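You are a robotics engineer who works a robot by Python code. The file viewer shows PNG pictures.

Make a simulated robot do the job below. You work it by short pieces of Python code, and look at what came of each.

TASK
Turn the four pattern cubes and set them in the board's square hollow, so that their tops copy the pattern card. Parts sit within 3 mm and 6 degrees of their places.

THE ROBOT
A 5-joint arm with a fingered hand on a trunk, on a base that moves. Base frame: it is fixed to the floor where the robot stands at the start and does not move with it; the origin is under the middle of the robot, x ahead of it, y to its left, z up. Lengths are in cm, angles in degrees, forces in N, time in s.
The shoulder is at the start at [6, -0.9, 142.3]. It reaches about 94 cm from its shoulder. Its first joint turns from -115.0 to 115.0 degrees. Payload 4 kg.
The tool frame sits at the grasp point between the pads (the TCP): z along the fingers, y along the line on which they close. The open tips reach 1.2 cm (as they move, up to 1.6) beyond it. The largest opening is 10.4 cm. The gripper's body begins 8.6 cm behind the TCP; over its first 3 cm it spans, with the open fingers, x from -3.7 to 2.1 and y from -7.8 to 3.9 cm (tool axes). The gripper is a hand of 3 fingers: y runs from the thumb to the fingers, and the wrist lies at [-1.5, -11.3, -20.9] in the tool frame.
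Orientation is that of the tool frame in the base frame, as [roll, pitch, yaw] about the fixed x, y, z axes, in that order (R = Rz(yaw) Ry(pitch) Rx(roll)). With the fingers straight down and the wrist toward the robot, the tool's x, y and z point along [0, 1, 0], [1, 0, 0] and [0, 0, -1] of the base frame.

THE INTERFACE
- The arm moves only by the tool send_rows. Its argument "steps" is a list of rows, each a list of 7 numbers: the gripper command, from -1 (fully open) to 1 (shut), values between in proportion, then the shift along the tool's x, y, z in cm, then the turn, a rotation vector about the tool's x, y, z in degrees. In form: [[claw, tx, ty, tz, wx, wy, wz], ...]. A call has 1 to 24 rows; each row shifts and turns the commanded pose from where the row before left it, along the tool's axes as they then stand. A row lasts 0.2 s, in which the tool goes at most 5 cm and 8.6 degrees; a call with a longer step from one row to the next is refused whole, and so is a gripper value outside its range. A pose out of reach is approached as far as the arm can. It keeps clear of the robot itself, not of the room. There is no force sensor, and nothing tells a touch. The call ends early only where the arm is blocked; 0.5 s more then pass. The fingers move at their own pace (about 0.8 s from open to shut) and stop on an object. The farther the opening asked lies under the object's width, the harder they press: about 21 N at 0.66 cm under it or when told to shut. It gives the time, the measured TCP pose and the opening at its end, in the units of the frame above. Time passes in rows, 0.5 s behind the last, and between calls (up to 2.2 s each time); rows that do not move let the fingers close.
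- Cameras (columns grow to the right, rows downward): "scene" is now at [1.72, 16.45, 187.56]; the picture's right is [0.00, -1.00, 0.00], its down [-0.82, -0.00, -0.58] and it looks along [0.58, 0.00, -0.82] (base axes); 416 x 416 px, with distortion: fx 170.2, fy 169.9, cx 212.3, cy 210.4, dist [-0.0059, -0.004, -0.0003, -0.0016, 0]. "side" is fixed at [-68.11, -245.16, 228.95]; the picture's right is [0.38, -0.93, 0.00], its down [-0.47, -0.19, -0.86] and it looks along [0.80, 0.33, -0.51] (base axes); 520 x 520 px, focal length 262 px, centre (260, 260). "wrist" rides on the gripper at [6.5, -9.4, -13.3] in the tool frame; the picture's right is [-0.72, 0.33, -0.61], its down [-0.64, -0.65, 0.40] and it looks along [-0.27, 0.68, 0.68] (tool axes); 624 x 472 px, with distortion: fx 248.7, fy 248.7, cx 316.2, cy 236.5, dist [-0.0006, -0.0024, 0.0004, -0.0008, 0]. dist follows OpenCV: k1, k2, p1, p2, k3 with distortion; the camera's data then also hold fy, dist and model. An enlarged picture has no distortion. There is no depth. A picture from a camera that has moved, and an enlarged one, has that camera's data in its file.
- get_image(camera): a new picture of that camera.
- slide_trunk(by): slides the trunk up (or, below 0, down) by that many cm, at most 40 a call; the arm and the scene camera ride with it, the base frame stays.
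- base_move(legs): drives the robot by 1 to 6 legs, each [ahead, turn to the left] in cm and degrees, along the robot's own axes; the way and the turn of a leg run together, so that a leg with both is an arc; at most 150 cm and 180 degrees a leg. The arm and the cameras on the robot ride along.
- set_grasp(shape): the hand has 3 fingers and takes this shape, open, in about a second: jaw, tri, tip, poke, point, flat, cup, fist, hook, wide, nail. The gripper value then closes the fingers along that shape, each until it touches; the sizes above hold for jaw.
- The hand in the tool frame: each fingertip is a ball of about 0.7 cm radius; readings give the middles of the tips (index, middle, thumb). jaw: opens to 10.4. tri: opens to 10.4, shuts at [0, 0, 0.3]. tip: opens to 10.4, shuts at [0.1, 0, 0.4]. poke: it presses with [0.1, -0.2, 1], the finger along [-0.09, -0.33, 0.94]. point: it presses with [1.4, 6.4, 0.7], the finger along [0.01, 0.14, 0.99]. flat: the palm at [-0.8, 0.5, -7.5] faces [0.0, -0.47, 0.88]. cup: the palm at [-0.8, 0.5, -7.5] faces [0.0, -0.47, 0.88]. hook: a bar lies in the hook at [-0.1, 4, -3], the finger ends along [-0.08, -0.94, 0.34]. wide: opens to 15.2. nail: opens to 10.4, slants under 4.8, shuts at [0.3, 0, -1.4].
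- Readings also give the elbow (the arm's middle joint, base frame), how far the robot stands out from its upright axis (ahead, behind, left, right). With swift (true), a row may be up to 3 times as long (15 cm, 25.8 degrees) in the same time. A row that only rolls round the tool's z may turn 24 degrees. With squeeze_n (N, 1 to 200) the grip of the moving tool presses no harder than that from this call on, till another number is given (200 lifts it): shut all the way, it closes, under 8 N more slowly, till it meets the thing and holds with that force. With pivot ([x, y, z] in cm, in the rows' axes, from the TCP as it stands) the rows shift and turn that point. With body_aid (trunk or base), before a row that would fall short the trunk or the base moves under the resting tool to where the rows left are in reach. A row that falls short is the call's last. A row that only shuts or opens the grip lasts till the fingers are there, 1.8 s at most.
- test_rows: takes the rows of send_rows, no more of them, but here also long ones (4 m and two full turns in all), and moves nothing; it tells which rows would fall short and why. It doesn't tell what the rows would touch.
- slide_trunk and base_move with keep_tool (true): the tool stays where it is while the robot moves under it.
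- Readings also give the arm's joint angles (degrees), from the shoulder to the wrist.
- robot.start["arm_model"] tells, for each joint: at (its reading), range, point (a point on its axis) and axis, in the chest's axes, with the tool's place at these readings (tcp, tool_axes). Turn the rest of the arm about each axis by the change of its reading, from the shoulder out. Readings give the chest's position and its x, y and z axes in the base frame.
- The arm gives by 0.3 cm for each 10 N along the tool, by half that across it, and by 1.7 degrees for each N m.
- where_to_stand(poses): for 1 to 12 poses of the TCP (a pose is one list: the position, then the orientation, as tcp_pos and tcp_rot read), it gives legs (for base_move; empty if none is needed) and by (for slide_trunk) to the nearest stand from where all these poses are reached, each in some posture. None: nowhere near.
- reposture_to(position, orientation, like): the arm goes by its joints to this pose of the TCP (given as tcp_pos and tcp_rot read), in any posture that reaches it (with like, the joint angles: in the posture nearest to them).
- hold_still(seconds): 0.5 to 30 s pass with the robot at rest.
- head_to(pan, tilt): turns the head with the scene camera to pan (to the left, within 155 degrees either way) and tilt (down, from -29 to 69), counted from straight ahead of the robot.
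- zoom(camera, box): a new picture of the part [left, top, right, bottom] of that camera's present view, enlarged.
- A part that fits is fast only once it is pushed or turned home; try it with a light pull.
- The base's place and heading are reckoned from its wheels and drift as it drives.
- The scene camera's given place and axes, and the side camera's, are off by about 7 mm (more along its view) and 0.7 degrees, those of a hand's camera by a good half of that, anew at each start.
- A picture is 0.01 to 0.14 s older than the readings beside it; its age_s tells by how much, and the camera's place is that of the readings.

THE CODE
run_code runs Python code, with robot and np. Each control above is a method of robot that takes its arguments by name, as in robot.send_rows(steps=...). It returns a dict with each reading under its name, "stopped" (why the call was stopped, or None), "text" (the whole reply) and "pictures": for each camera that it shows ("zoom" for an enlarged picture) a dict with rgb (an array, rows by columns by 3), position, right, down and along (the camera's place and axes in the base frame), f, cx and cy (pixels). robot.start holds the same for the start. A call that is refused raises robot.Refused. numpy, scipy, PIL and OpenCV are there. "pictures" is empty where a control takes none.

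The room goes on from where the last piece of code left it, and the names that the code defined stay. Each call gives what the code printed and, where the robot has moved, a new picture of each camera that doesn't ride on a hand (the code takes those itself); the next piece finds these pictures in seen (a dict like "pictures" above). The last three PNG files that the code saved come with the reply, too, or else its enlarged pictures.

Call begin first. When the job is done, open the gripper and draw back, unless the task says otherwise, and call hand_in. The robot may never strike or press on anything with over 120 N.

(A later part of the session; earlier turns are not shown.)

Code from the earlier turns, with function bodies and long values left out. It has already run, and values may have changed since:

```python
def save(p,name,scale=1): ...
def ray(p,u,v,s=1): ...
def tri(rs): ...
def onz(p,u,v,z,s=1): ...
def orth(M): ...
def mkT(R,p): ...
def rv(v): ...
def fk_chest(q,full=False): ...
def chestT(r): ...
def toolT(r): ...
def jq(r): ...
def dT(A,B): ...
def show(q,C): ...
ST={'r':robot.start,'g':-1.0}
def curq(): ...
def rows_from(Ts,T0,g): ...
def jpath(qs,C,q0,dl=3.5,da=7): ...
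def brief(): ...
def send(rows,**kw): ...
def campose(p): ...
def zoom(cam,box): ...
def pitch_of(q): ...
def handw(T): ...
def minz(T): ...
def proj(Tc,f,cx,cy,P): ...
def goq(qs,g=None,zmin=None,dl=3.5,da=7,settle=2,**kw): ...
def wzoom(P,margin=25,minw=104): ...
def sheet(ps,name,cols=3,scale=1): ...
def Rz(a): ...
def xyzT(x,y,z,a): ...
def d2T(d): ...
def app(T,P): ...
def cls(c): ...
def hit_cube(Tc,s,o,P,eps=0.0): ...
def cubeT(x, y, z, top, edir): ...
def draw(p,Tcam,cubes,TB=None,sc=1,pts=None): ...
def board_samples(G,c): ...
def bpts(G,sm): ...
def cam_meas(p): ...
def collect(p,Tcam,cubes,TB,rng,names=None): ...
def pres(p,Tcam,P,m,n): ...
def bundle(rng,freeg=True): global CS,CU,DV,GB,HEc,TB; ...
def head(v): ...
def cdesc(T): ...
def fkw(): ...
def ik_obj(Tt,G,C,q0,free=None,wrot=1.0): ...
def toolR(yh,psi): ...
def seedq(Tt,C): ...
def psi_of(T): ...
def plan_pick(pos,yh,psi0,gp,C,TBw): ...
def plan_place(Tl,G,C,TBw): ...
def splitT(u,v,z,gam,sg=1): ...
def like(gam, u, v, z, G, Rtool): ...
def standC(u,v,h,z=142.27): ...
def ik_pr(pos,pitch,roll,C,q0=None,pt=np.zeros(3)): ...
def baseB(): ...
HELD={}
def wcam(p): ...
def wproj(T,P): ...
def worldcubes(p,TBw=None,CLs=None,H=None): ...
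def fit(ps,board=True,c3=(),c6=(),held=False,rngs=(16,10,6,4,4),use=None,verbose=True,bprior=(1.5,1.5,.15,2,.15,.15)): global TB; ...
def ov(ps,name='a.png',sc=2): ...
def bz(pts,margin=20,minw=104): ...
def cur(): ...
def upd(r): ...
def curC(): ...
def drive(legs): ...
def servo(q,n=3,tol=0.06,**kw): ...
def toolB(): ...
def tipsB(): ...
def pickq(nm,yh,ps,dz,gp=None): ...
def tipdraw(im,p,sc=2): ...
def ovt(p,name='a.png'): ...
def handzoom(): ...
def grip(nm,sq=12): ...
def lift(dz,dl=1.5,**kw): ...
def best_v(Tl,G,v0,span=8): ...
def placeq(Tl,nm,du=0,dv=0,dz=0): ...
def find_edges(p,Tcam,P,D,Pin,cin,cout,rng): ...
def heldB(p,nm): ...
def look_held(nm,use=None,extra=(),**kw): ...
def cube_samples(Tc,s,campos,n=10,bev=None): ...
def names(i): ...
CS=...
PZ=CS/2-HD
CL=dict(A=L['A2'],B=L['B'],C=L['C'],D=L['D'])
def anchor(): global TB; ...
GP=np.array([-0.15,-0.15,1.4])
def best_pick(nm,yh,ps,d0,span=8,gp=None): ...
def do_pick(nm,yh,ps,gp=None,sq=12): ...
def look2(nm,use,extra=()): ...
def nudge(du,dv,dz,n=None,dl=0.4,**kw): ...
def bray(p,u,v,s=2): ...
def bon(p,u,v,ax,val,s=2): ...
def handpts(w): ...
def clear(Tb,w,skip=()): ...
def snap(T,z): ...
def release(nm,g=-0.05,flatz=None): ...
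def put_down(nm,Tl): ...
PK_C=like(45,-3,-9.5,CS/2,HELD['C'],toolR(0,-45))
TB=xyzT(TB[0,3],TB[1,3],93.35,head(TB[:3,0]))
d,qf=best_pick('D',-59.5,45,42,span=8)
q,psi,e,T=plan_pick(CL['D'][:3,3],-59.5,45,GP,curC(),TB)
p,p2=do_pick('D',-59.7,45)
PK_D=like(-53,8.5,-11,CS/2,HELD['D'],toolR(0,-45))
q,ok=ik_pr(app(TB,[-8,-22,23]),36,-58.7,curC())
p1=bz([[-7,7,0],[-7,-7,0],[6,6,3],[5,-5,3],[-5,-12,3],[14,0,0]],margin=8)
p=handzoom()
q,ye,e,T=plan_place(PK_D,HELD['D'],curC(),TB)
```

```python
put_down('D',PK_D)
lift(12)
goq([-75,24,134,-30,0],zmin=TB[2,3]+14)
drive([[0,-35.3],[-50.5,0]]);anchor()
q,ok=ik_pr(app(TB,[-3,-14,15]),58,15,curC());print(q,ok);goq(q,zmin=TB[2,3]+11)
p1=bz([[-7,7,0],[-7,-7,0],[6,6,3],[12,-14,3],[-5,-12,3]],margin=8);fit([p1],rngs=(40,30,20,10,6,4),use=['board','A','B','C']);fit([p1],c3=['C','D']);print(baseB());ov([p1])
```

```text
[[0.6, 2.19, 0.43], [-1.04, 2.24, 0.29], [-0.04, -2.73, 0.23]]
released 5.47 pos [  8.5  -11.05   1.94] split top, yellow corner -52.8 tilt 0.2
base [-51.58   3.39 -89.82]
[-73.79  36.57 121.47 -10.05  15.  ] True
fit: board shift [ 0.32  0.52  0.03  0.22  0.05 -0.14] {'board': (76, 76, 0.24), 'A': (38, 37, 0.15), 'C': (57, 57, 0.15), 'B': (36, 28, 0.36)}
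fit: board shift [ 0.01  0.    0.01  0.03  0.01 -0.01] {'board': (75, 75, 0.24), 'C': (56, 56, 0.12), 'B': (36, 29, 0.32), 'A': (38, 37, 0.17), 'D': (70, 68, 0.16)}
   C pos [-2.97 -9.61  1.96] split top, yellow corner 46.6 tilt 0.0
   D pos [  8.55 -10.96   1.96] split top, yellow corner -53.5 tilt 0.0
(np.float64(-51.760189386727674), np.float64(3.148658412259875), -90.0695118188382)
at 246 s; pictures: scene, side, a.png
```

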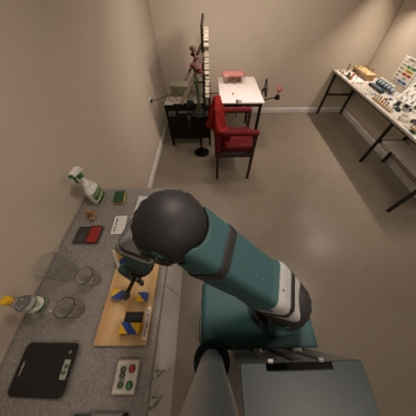

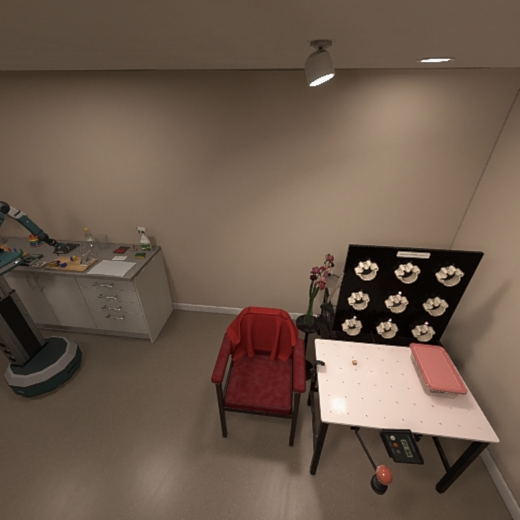

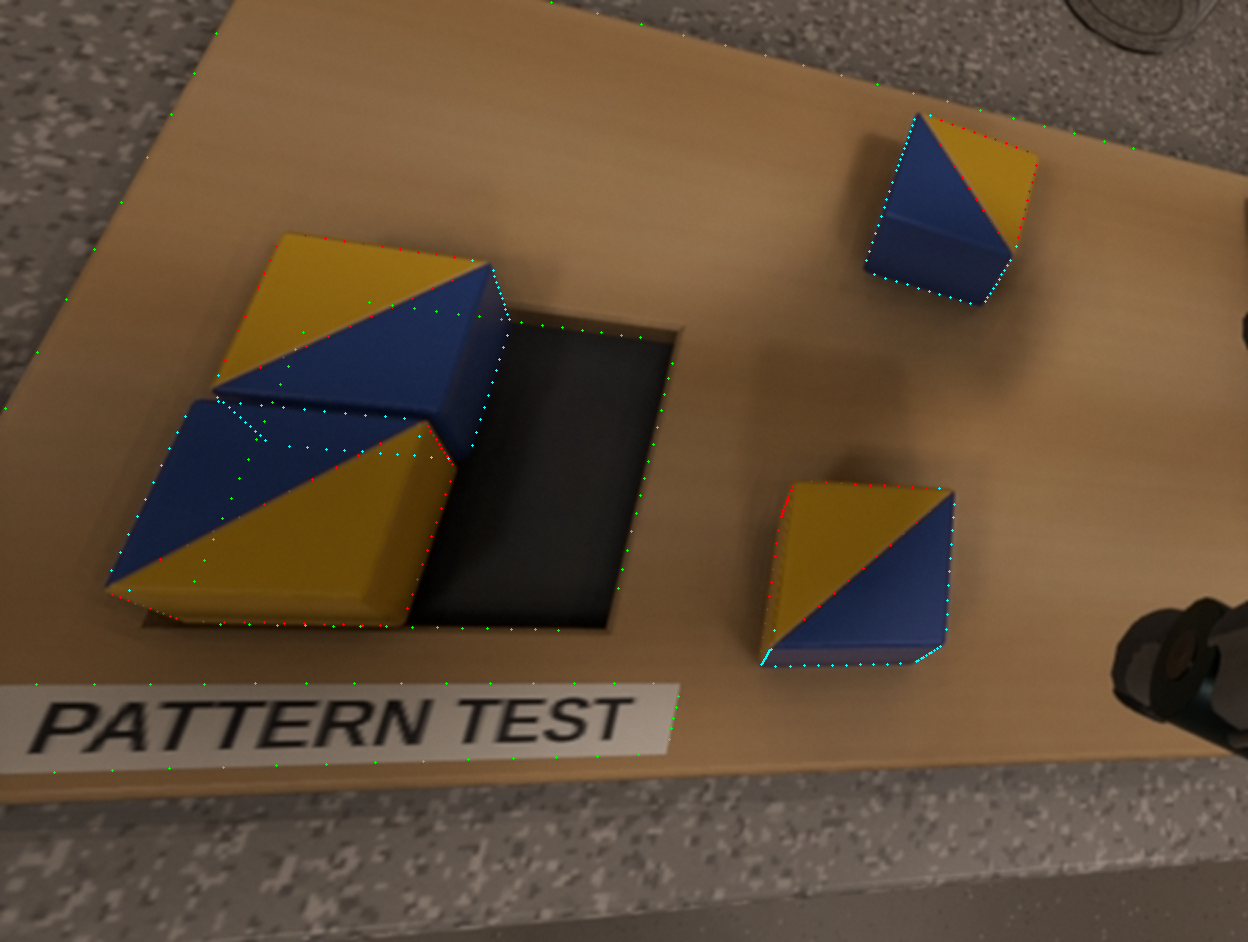

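```python
GV=np.array([-0.15,-0.25,1.15])
q,psi,e,T=plan_pick(CL['D'][:3,3],-8.5,0,GV,curC(),TB);print('D',q,psi,e,clear(T,6.3))
goq([pickq('D',-8.5,0,12,GV),pickq('D',-8.5,0,6,GV)],g=-0.15,zmin=TB[2,3]+6)
p,p2=do_pick('D',-8.5,0,GV);ov([p,p2])
TR_D=like(-45,2.08,-2.05,PZ,HELD['D'],toolR(0,0))
q,ye,e,T=plan_place(TR_D,HELD['D'],curC(),TB);print(q,ye,psi_of(T),clear(T,5.5))
```

```text
D [-81.19  63.28  92.74 -13.16  -0.45] -0.3365608670346247 8.774069897608479e-09 {'card': 10.1, 'board': 1.96, 'A': 9.02, 'B': 9.83, 'C': 3.48, 'D': 0.89}
[ 0.02  0.05  0.01 -0.04 -0.06 -0.11]
fit: board shift [0. 0. 0. 0. 0. 0.] {'D': (22, 22, 0.26)}
   D pos [  8.44 -10.97   1.96] split top, yellow corner -53.7 tilt 0.0
cube in tool [-0.15 -0.32  1.1 ]
grip 3.52 [[0.6, 2.26, 0.38], [-1.07, 2.4, 0.35], [0.0, -2.72, 0.29]]
fit: board shift [0. 0. 0. 0. 0. 0.] {'D': (26, 26, 0.05)}
   held D pos [-0.19 -0.23  1.06] moved [-0.04  0.09 -0.09  0.67  0.36 -0.16]
[[0.6, 2.26, 0.38], [-1.07, 2.4, 0.35], [0.0, -2.72, 0.29]]
[-89.67  60.39 107.36 -25.53  -0.91] 0.4277813231783668 -0.6139958204455868 {'card': 19.31, 'board': 0.71, 'A': 1.36, 'B': 0.93, 'C': 4.51}
at 254 s; pictures: scene, side, a.png
```

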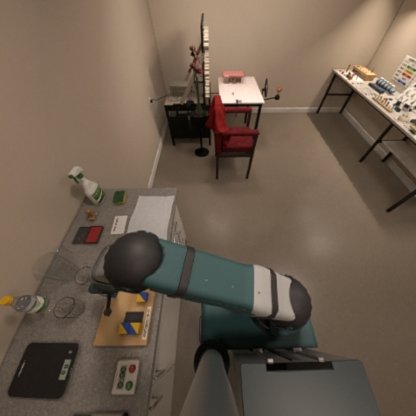

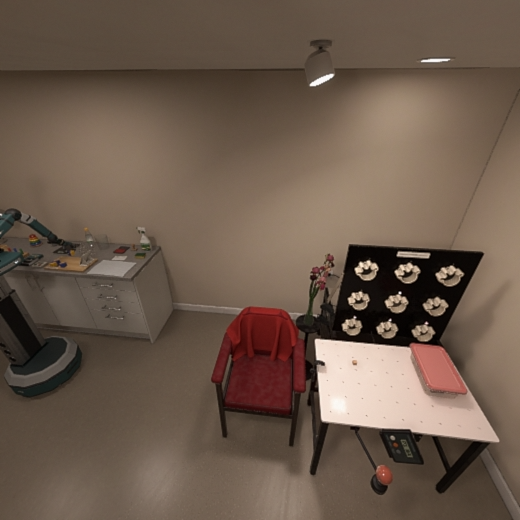

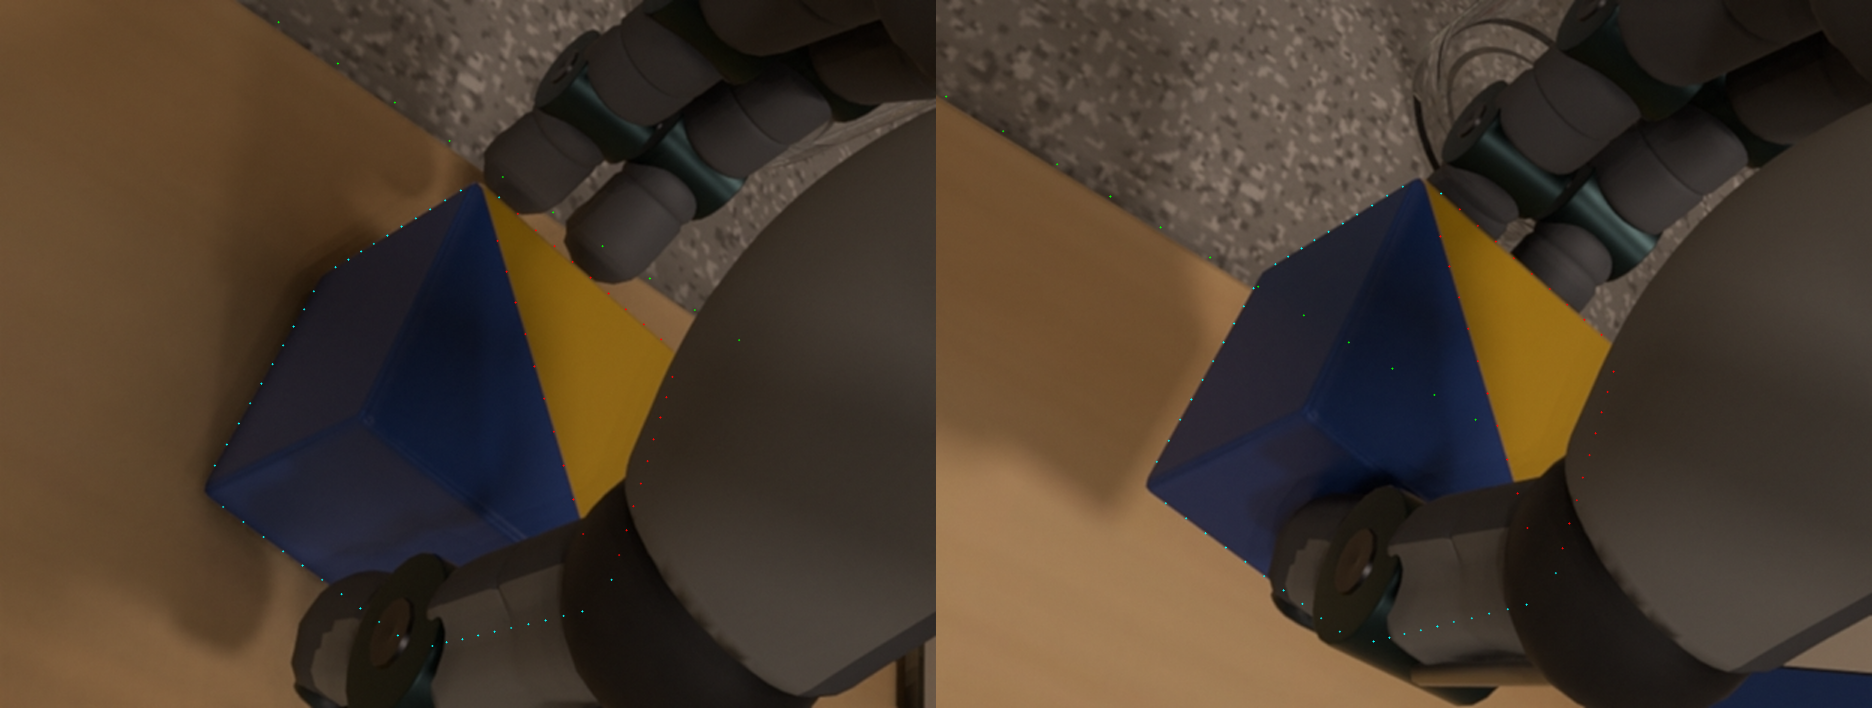

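```python
goq([placeq(TR_D,'D',0,-5,8),placeq(TR_D,'D',0,-3,7)],dl=2.5)
def look3(nm,use,c3=()):
    c=(toolB()@HELD[nm])[:3,3]
    p=bz([[-7,6.5,0],[-7,-3,0],[4,-4,0],[5,8,0],[4,4,3],c+[2,2,2],c+[2,-2,2],c+[-2,-2,2]],margin=8)
    fit([p],use=use,c3=c3,rngs=(8,5,4),bprior=(.3,.3,.08,.3,.1,.1))
    print('   cube in board:',cdesc(heldB(p,nm)),ST['r']['fingertips']);return p
p1=look3('D',['board','A','B'],c3=['A','B'])
goq([placeq(TR_D,'D',-0.05,-0.6,5),placeq(TR_D,'D',-0.05,-0.5,3),placeq(TR_D,'D',-0.05,-0.35,1.55)],dl=1)
p=look3('D',['board','A','B']);ov([p1,p])
```

```text
fit: board shift [-0.02 -0.06  0.01  0.04  0.02  0.05] {'board': (80, 80, 0.17), 'A': (41, 39, 0.16), 'B': (45, 45, 0.47)}
   A pos [2.11 1.92 0.79] split top, yellow corner 45.2 tilt 0.0
   B pos [-2.01  2.1   0.79] split top, yellow corner -135.1 tilt 0.0
   cube in board: pos [ 2.12 -4.98  7.81] split top, yellow corner -47.6 tilt 0.4 [[0.6, 2.26, 0.38], [-1.07, 2.4, 0.35], [0.0, -2.72, 0.29]]
fit: board shift [-0.   -0.01 -0.04 -0.04  0.02  0.04] {'board': (61, 61, 0.18), 'A': (33, 33, 0.17), 'B': (35, 35, 0.42)}
   cube in board: pos [ 2.06 -2.39  2.29] split top, yellow corner -45.4 tilt 0.3 [[0.6, 2.26, 0.38], [-1.07, 2.4, 0.35], [0.0, -2.72, 0.29]]
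at 258 s; pictures: scene, side, a.png
```

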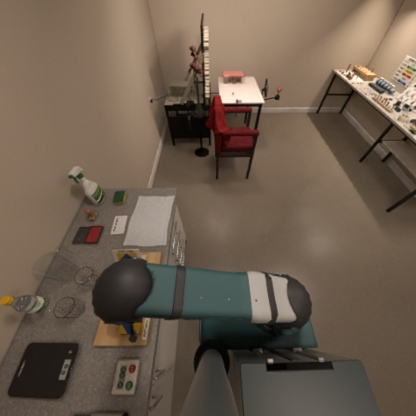

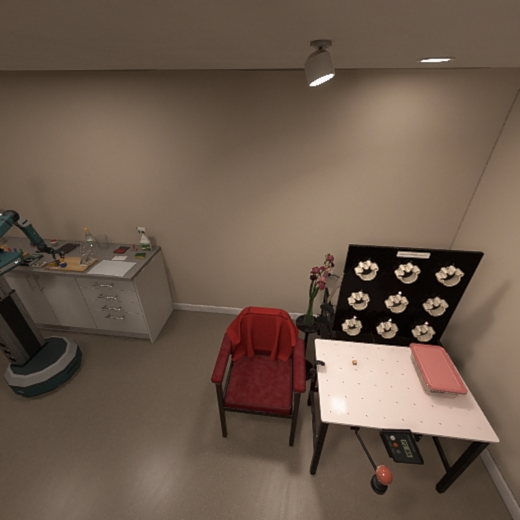

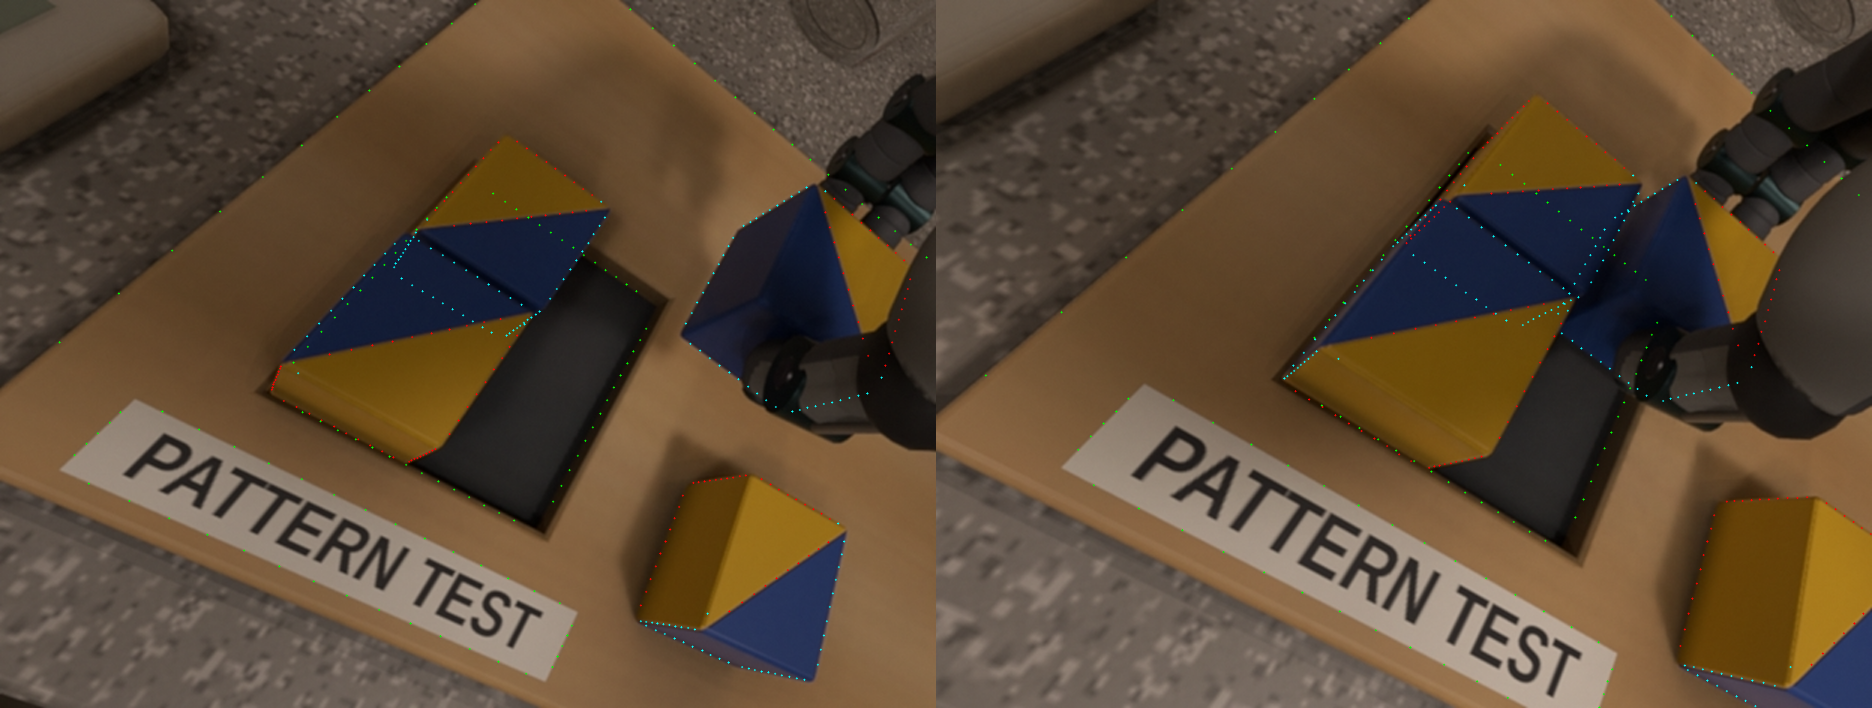

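```python
nudge(0,0.5,0,dl=0.12)
p=look3('D',['board','A','B'],c3=['A']);ov([p])
```

```text
fit: board shift [-0.08  0.06 -0.04  0.05  0.02  0.05] {'board': (60, 60, 0.19), 'A': (27, 27, 0.09), 'B': (35, 33, 0.4)}
   A pos [2.09 2.11 0.79] split top, yellow corner 44.5 tilt 0.0
   cube in board: pos [ 2.07 -1.89  2.36] split top, yellow corner -44.8 tilt 0.4 [[0.6, 2.26, 0.38], [-1.19, 2.32, 0.51], [0.14, -2.7, 0.26]]
at 260 s; pictures: scene, side, a.png
```

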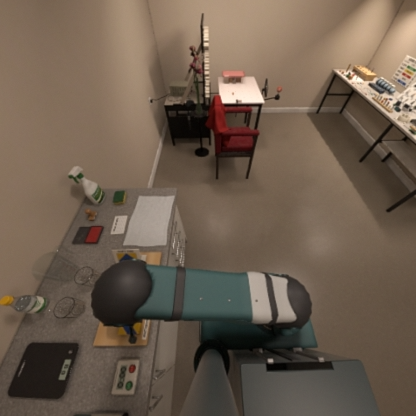

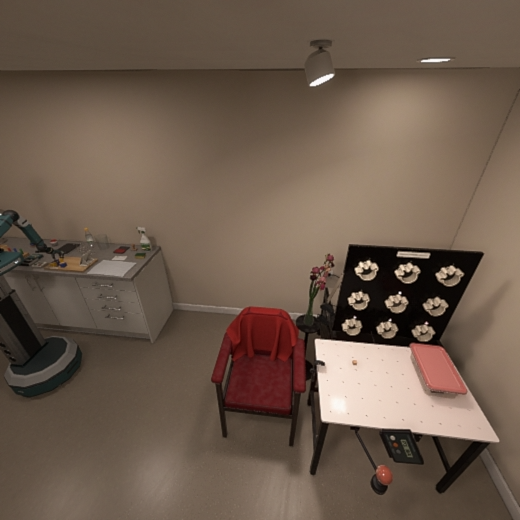

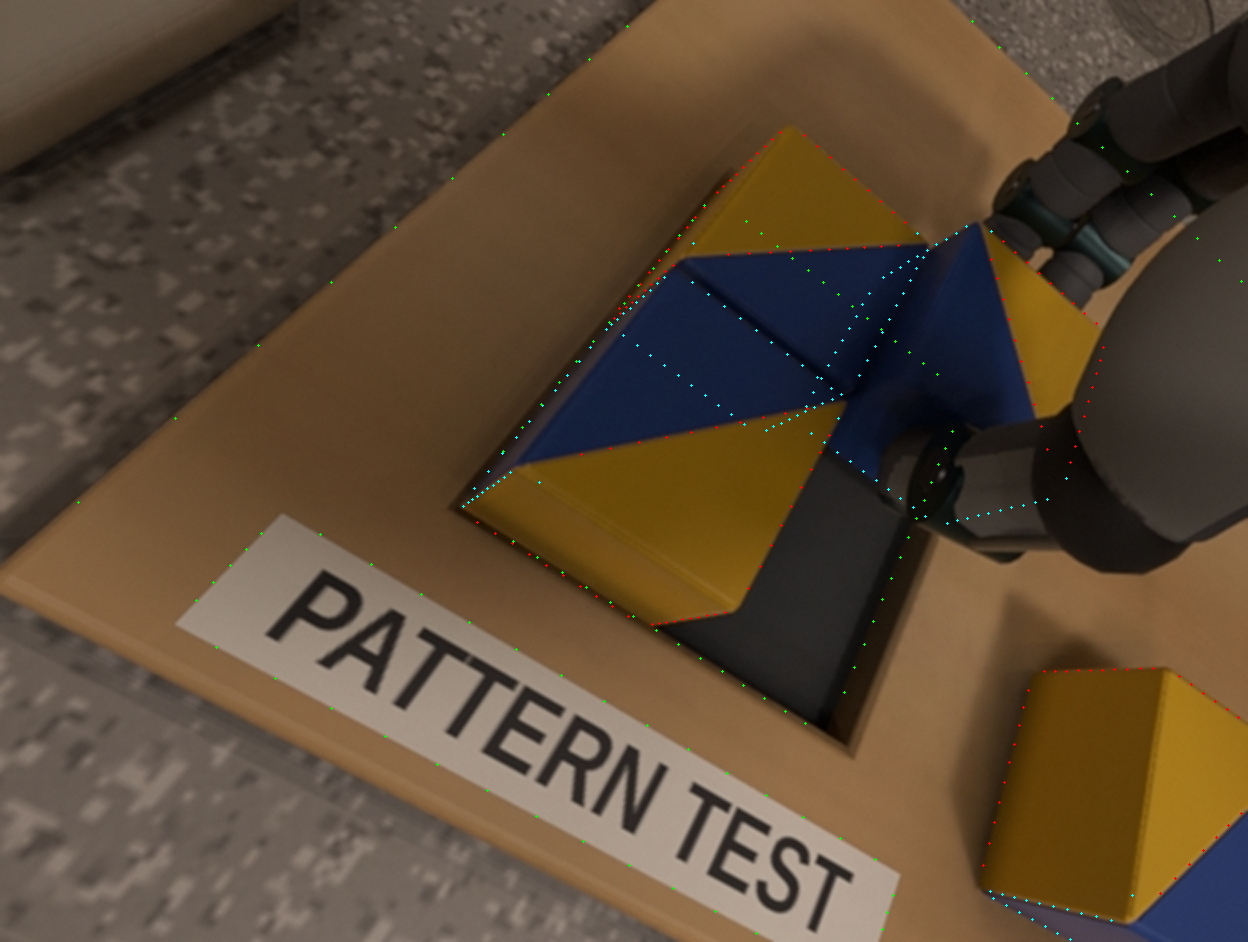

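```python
nudge(-0.03,-0.2,0,dl=0.2)
p=look3('D',['board','A','B']);c=heldB(p,'D')[:3,3]
nudge(2.04-c[0],-2.08-c[1],-0.15);nudge(0,0,-0.7,dl=0.3)
p1=look3('D',['board','A','B']);c=heldB(p1,'D')[:3,3]
nudge(2.09-c[0],-2.10-c[1],PZ+0.05-c[2],dl=0.25)
p=look3('D',['board','A','B']);ov([p1,p])
```

```text
fit: board shift [ 0.08 -0.01  0.05  0.05  0.01  0.01] {'board': (61, 61, 0.21), 'A': (30, 30, 0.14), 'B': (35, 31, 0.36)}
   cube in board: pos [ 2.02 -2.08  2.31] split top, yellow corner -44.9 tilt 0.3 [[0.6, 2.26, 0.38], [-1.19, 2.32, 0.51], [0.14, -2.7, 0.26]]
fit: board shift [-0.01 -0.06 -0.05 -0.03  0.01  0.01] {'board': (61, 61, 0.19), 'A': (30, 30, 0.14), 'B': (35, 32, 0.35)}
   cube in board: pos [ 2.05 -2.02  1.63] split top, yellow corner -44.9 tilt 0.2 [[0.6, 2.26, 0.38], [-1.05, 2.29, 0.21], [-0.04, -2.69, 0.3]]
fit: board shift [ 0.05 -0.03 -0.   -0.03  0.02 -0.  ] {'board': (60, 60, 0.21), 'A': (14, 3, 4.31), 'B': (33, 28, 0.37)}
   cube in board: pos [ 2.09 -1.98  1.04] split top, yellow corner -44.8 tilt 0.1 [[0.6, 2.26, 0.38], [-1.05, 2.23, 0.26], [0.22, -2.72, 0.35]]
at 264 s; pictures: scene, side, a.png
```

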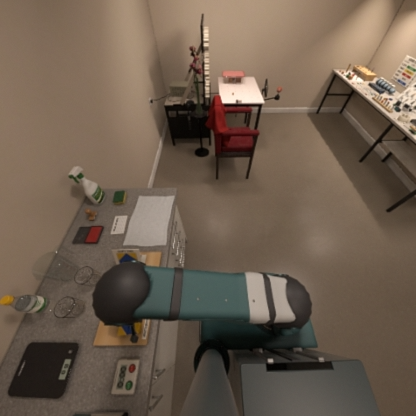

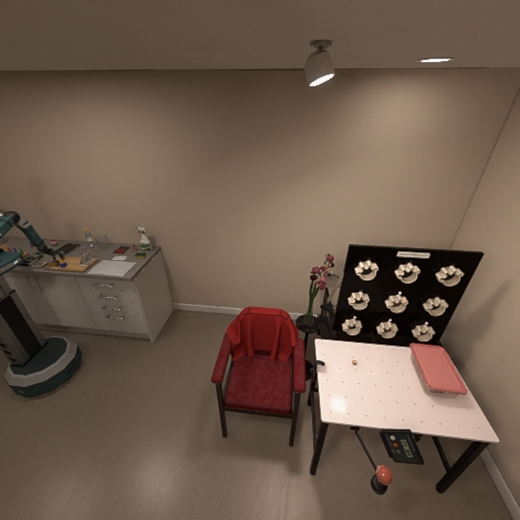

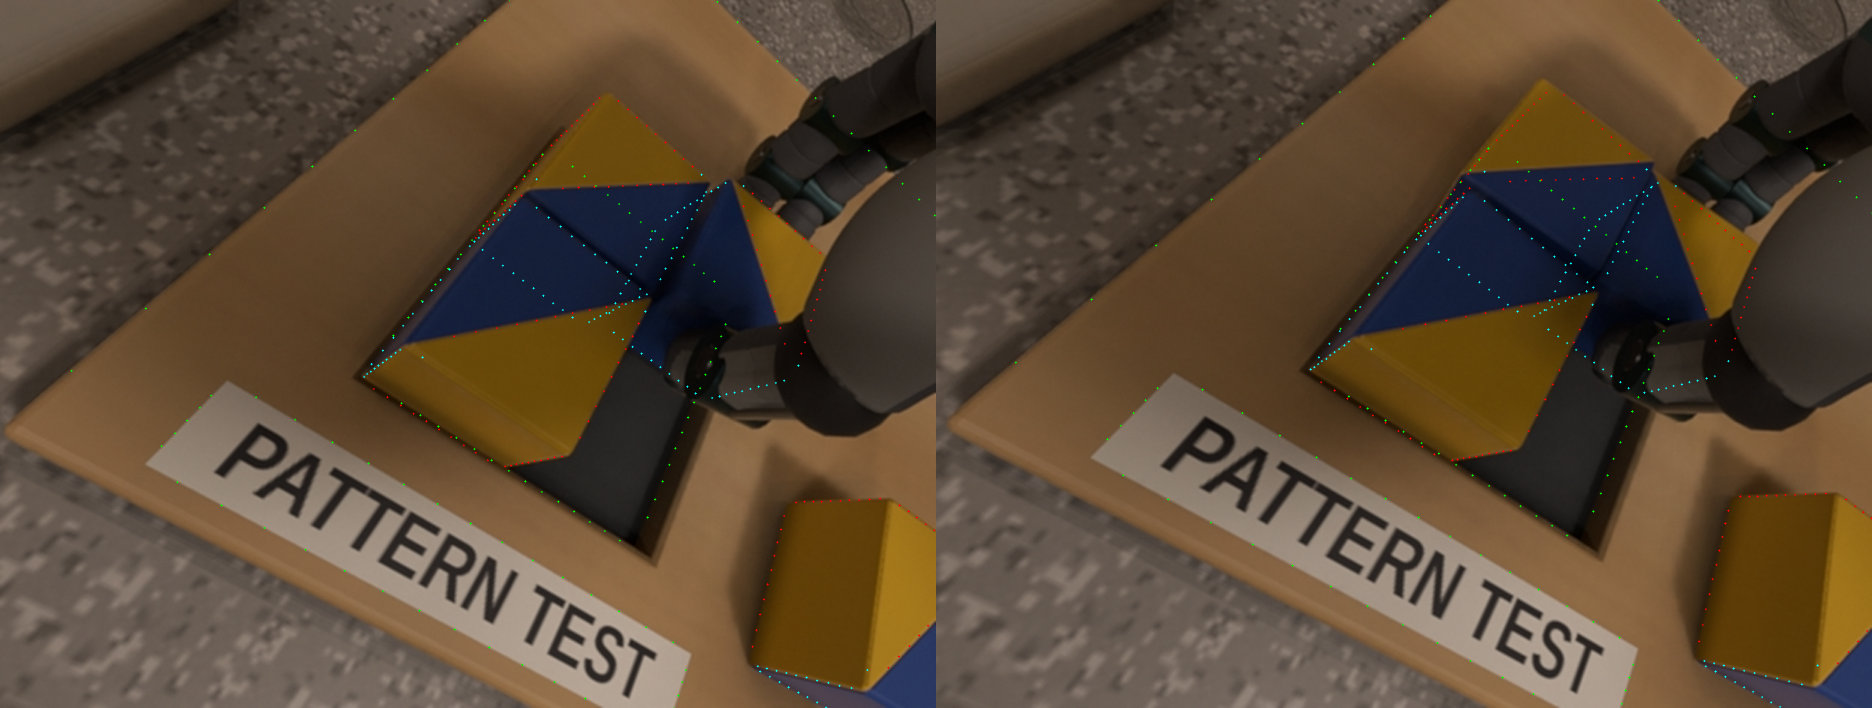

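```python
CLs={k:v.copy() for k,v in CL.items()};Hs=dict(HELD)
pa=bz([[-4,4,0],[-4,-4,0],[4,-4,3],[4,4,3]],margin=8)
save(pa,'b.png',2)
fit([p,pa],c6=['A'],held=True,use=['board','A','B','D'],rngs=(16,12,8,5,4));print(cdesc(heldB(pa,'D')));ov([pa])
print(ST['r']['text'])
```

```text
fit: board shift [ 0.    0.   -0.01  0.03  0.07  0.05] {'board': (85, 84, 0.26), 'A': (60, 58, 0.07), 'D': (14, 14, 0.04), 'B': (55, 53, 0.42)}
   A pos [1.61 2.25 1.55] split top, yellow corner 50.3 tilt 10.7
   held D pos [-0.15 -0.25  1.13] moved [ 0.04 -0.02  0.07  1.8  -2.28 -3.05]
pos [ 2.07 -1.95  1.  ] split top, yellow corner -41.8 tilt 3.1
time: 263.8
tcp_pos: [60.04, 17.33, 95.43]
tcp_rot: [179.5, 0.4, 107.2]
gripper_width: 3.46
shape: jaw
fingertips: [[0.6, 2.26, 0.38], [-1.05, 2.23, 0.26], [0.22, -2.72, 0.35]]
joint angles: [-89.6, 60.1, 0.0, 107.3, 0.0, -24.9, -0.8]
elbow: [38.6, 9.41, 150.02]
joints allow a turn about the tool's z of: [0.0, 0.0]
trunk travel left (down, up): [-87.6, 11.4]
robot x, y, heading: [6.94, 6.25, -73.2]
stands out: [28.6, 28.6, 60.2, 32.6]
chest position: [6.98, 6.1, 136.3]
chest axes: [[0.2917, -0.9565, 0.0008], [0.9565, 0.2917, 0.0004], [-0.0007, 0.0007, 1.0]]
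head pan, tilt: [-0.1, 55.0]
at 264 s; pictures: b.png, a.png
```

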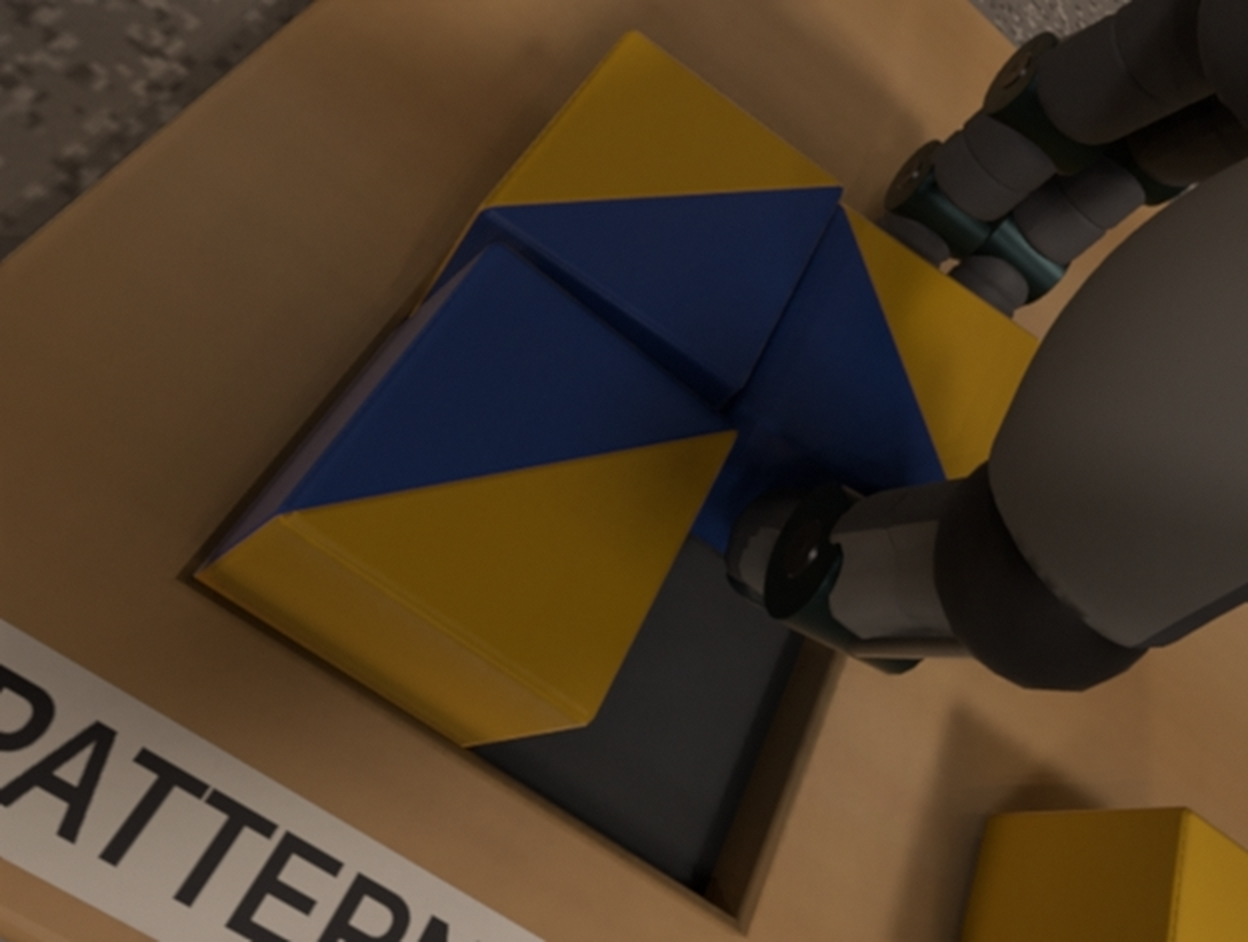

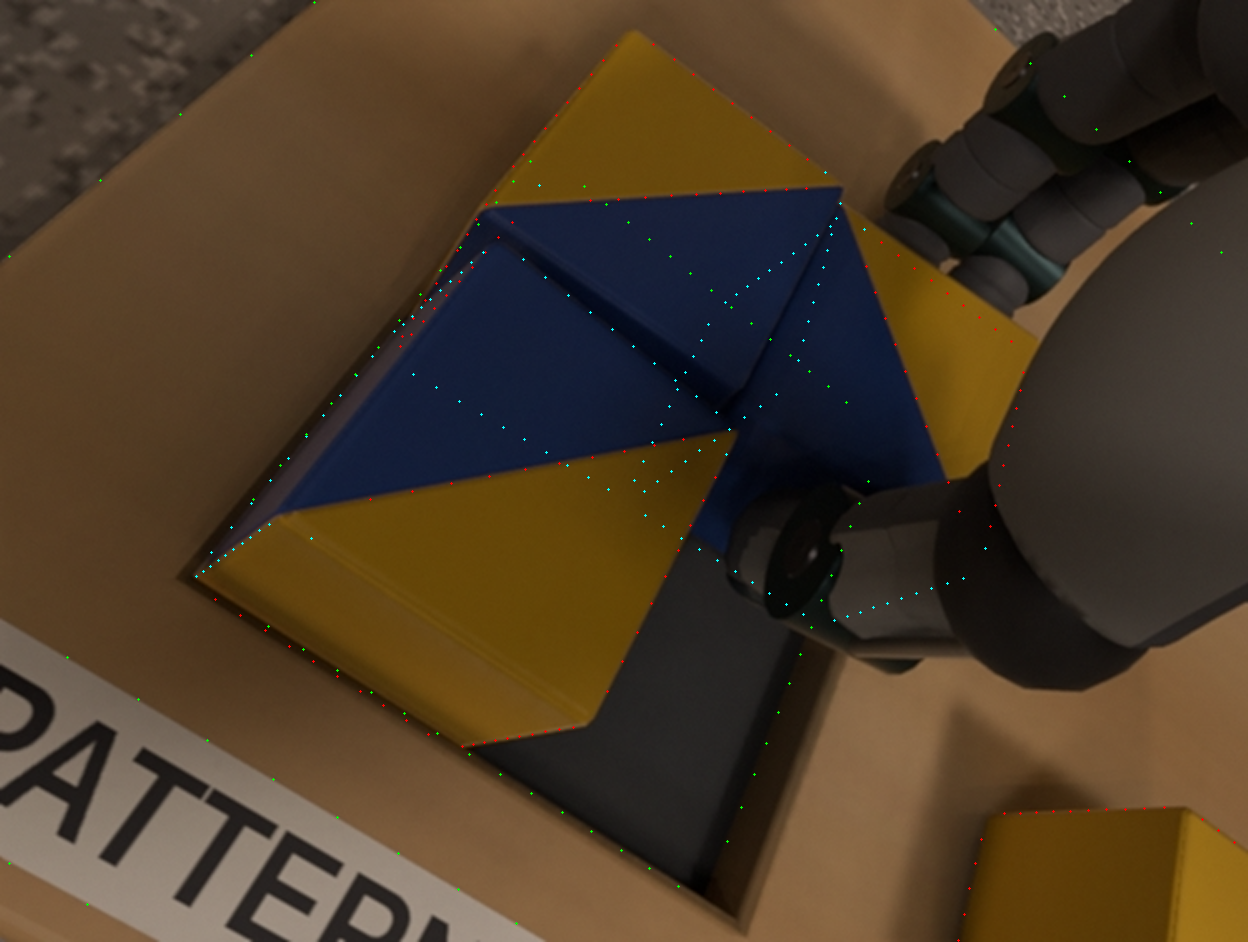

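```python
CL.update(CLs);HELD.update(Hs)
nudge(0,-0.1,0.3,dl=0.15)
pb=bz([[-4,4,0],[-4,-4,0],[4,-4,3],[4,4,3]],margin=8);print(ST['r']['fingertips'],(toolB()@HELD['D'])[:3,3])
nudge(0,-0.05,1.1,dl=0.3)
pc=bz([[-4,4,0],[-4,-4,0],[4,-4,3],[4,4,3]],margin=8);print(ST['r']['fingertips'],(toolB()@HELD['D'])[:3,3])
sheet([pb,pc],'a.png',cols=2,scale=1.5)
p=look3('D',['board','A','B'],c3=['A']);ov([p],'b.png')
```

```text
[[0.68, 2.22, 0.4], [-1.05, 2.23, 0.26], [0.22, -2.72, 0.35]] [ 2.08 -2.08  1.25]
[[0.68, 2.22, 0.4], [-1.02, 2.35, 0.31], [-0.05, -2.7, 0.29]] [ 1.97 -2.17  2.09]
fit: board shift [-0.13  0.12  0.01  0.01 -0.    0.01] {'board': (59, 59, 0.22), 'A': (34, 34, 0.12), 'B': (35, 33, 0.42)}
   A pos [2.08 2.13 0.79] split top, yellow corner 44.7 tilt 0.0
   cube in board: pos [ 2.11 -2.29  2.09] split top, yellow corner -44.9 tilt 0.2 [[0.68, 2.22, 0.4], [-1.02, 2.35, 0.31], [-0.05, -2.7, 0.29]]
at 266 s; pictures: scene, side, a.png, b.png
```

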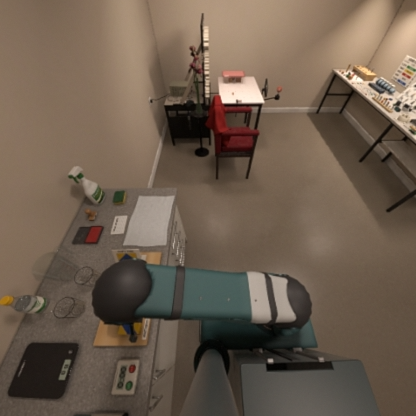

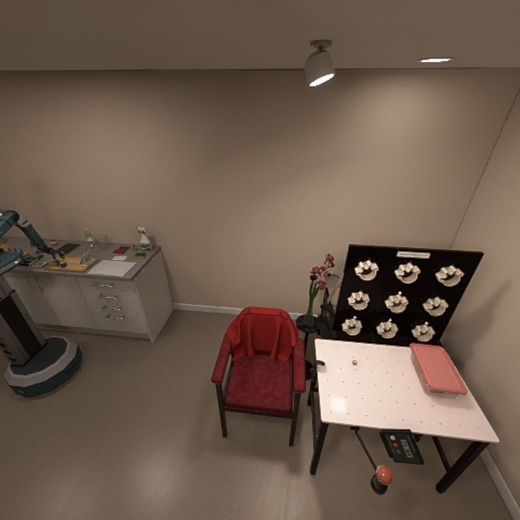

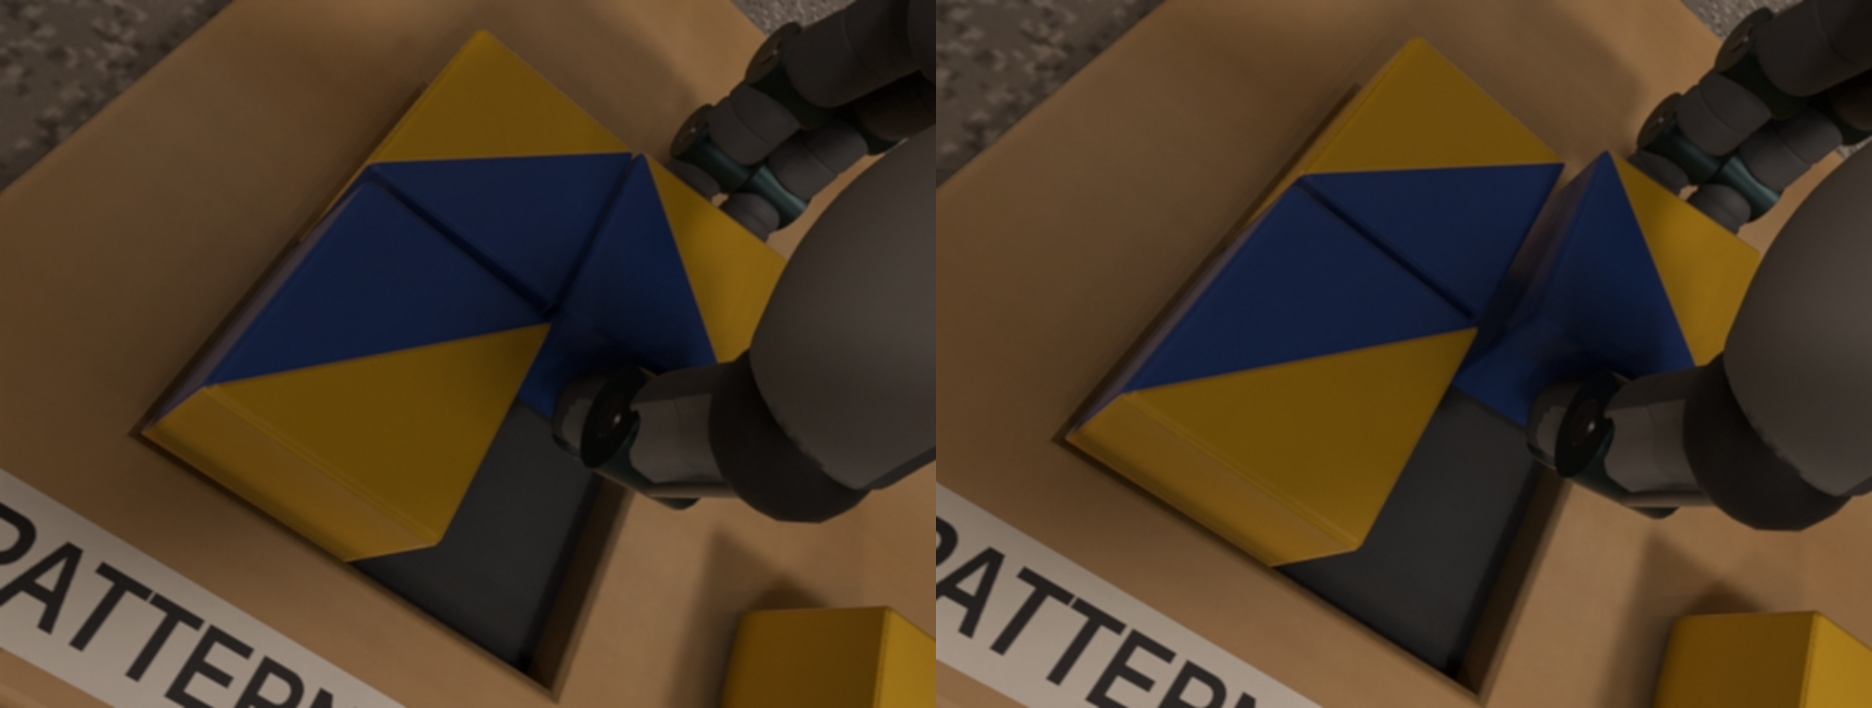

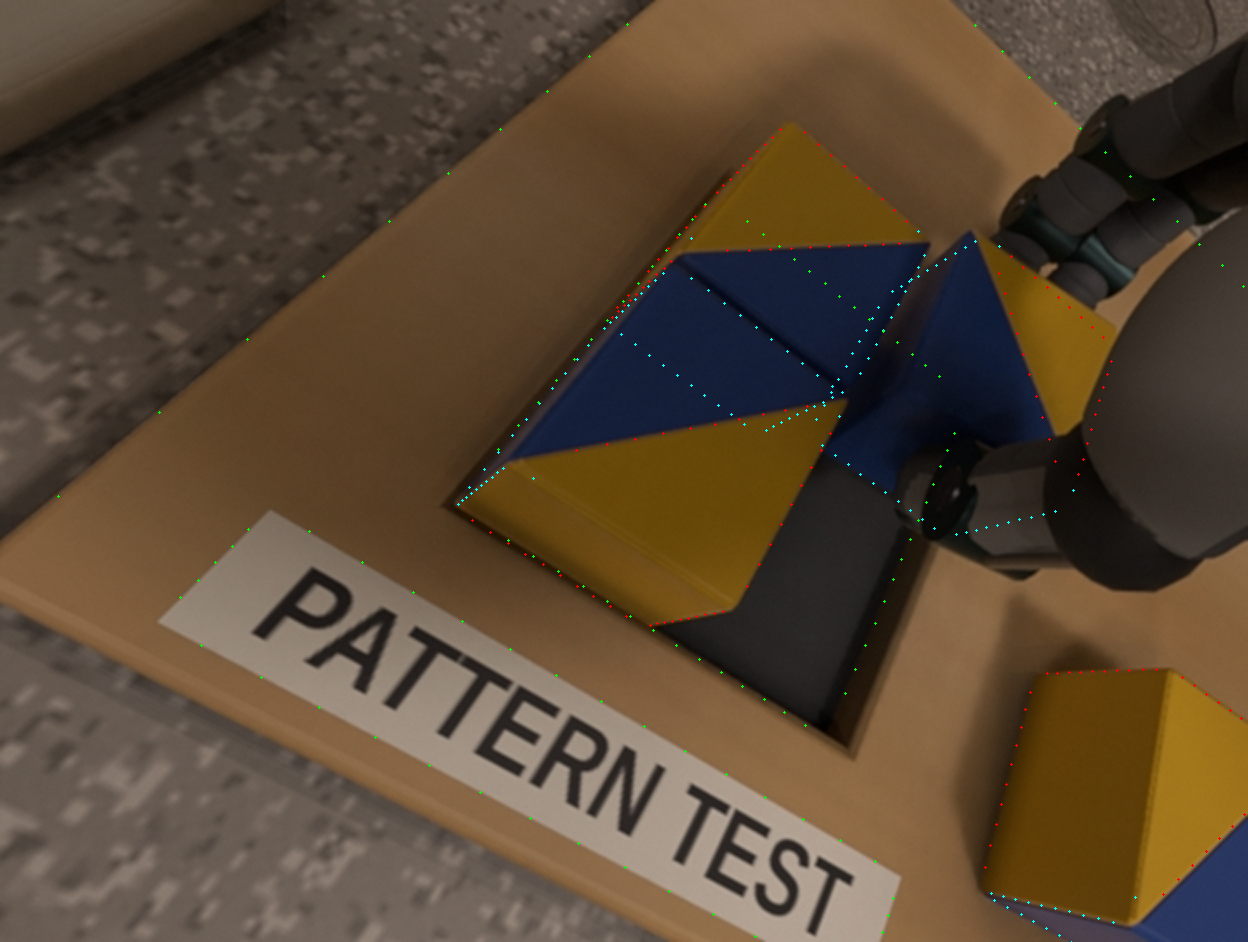

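```python
def cls(c):
    R,G,B=c[...,0]+1e-3,c[...,1],c[...,2]
    o=np.full(R.shape,'g');br=B/R
    o[(br<0.62)&(G/R<0.82)]='w';o[br<0.27]='y';o[(br>1.03)&(B>G*1.1)]='b'
    return o
nudge(0,-0.2,1.5,dl=0.5);lift(4)
goq(placeq(TR_D,'D',3,-9,8))
p=zoom('wrist',[240,222,380,328])
for i in range(2): fit([p],board=False,held=True,use=['D'],rngs=(12,8,5,4))
print(HELD['D'],ST['r']['fingertips']);ovt(p)
```

```text
fit: board shift [0. 0. 0. 0. 0. 0.] {'D': (17, 17, 0.08)}
   held D pos [-0.07 -0.27  0.88] moved [ 0.12 -0.04 -0.18 -0.2  -5.71  0.11]
fit: board shift [0. 0. 0. 0. 0. 0.] {'D': (17, 16, 0.25)}
   held D pos [-0.01 -0.47  0.53] moved [ 0.06 -0.2  -0.35 -3.76 -1.81 -1.68]
[[ 0.12 -0.99  0.03 -0.01]
 [-0.06  0.02  1.   -0.47]
 [-0.99 -0.12 -0.06  0.53]
 [ 0.    0.    0.    1.  ]] [[0.68, 2.22, 0.4], [-1.27, 2.29, 0.36], [0.04, -2.64, 0.34]]
at 270 s; pictures: scene, side, a.png
```

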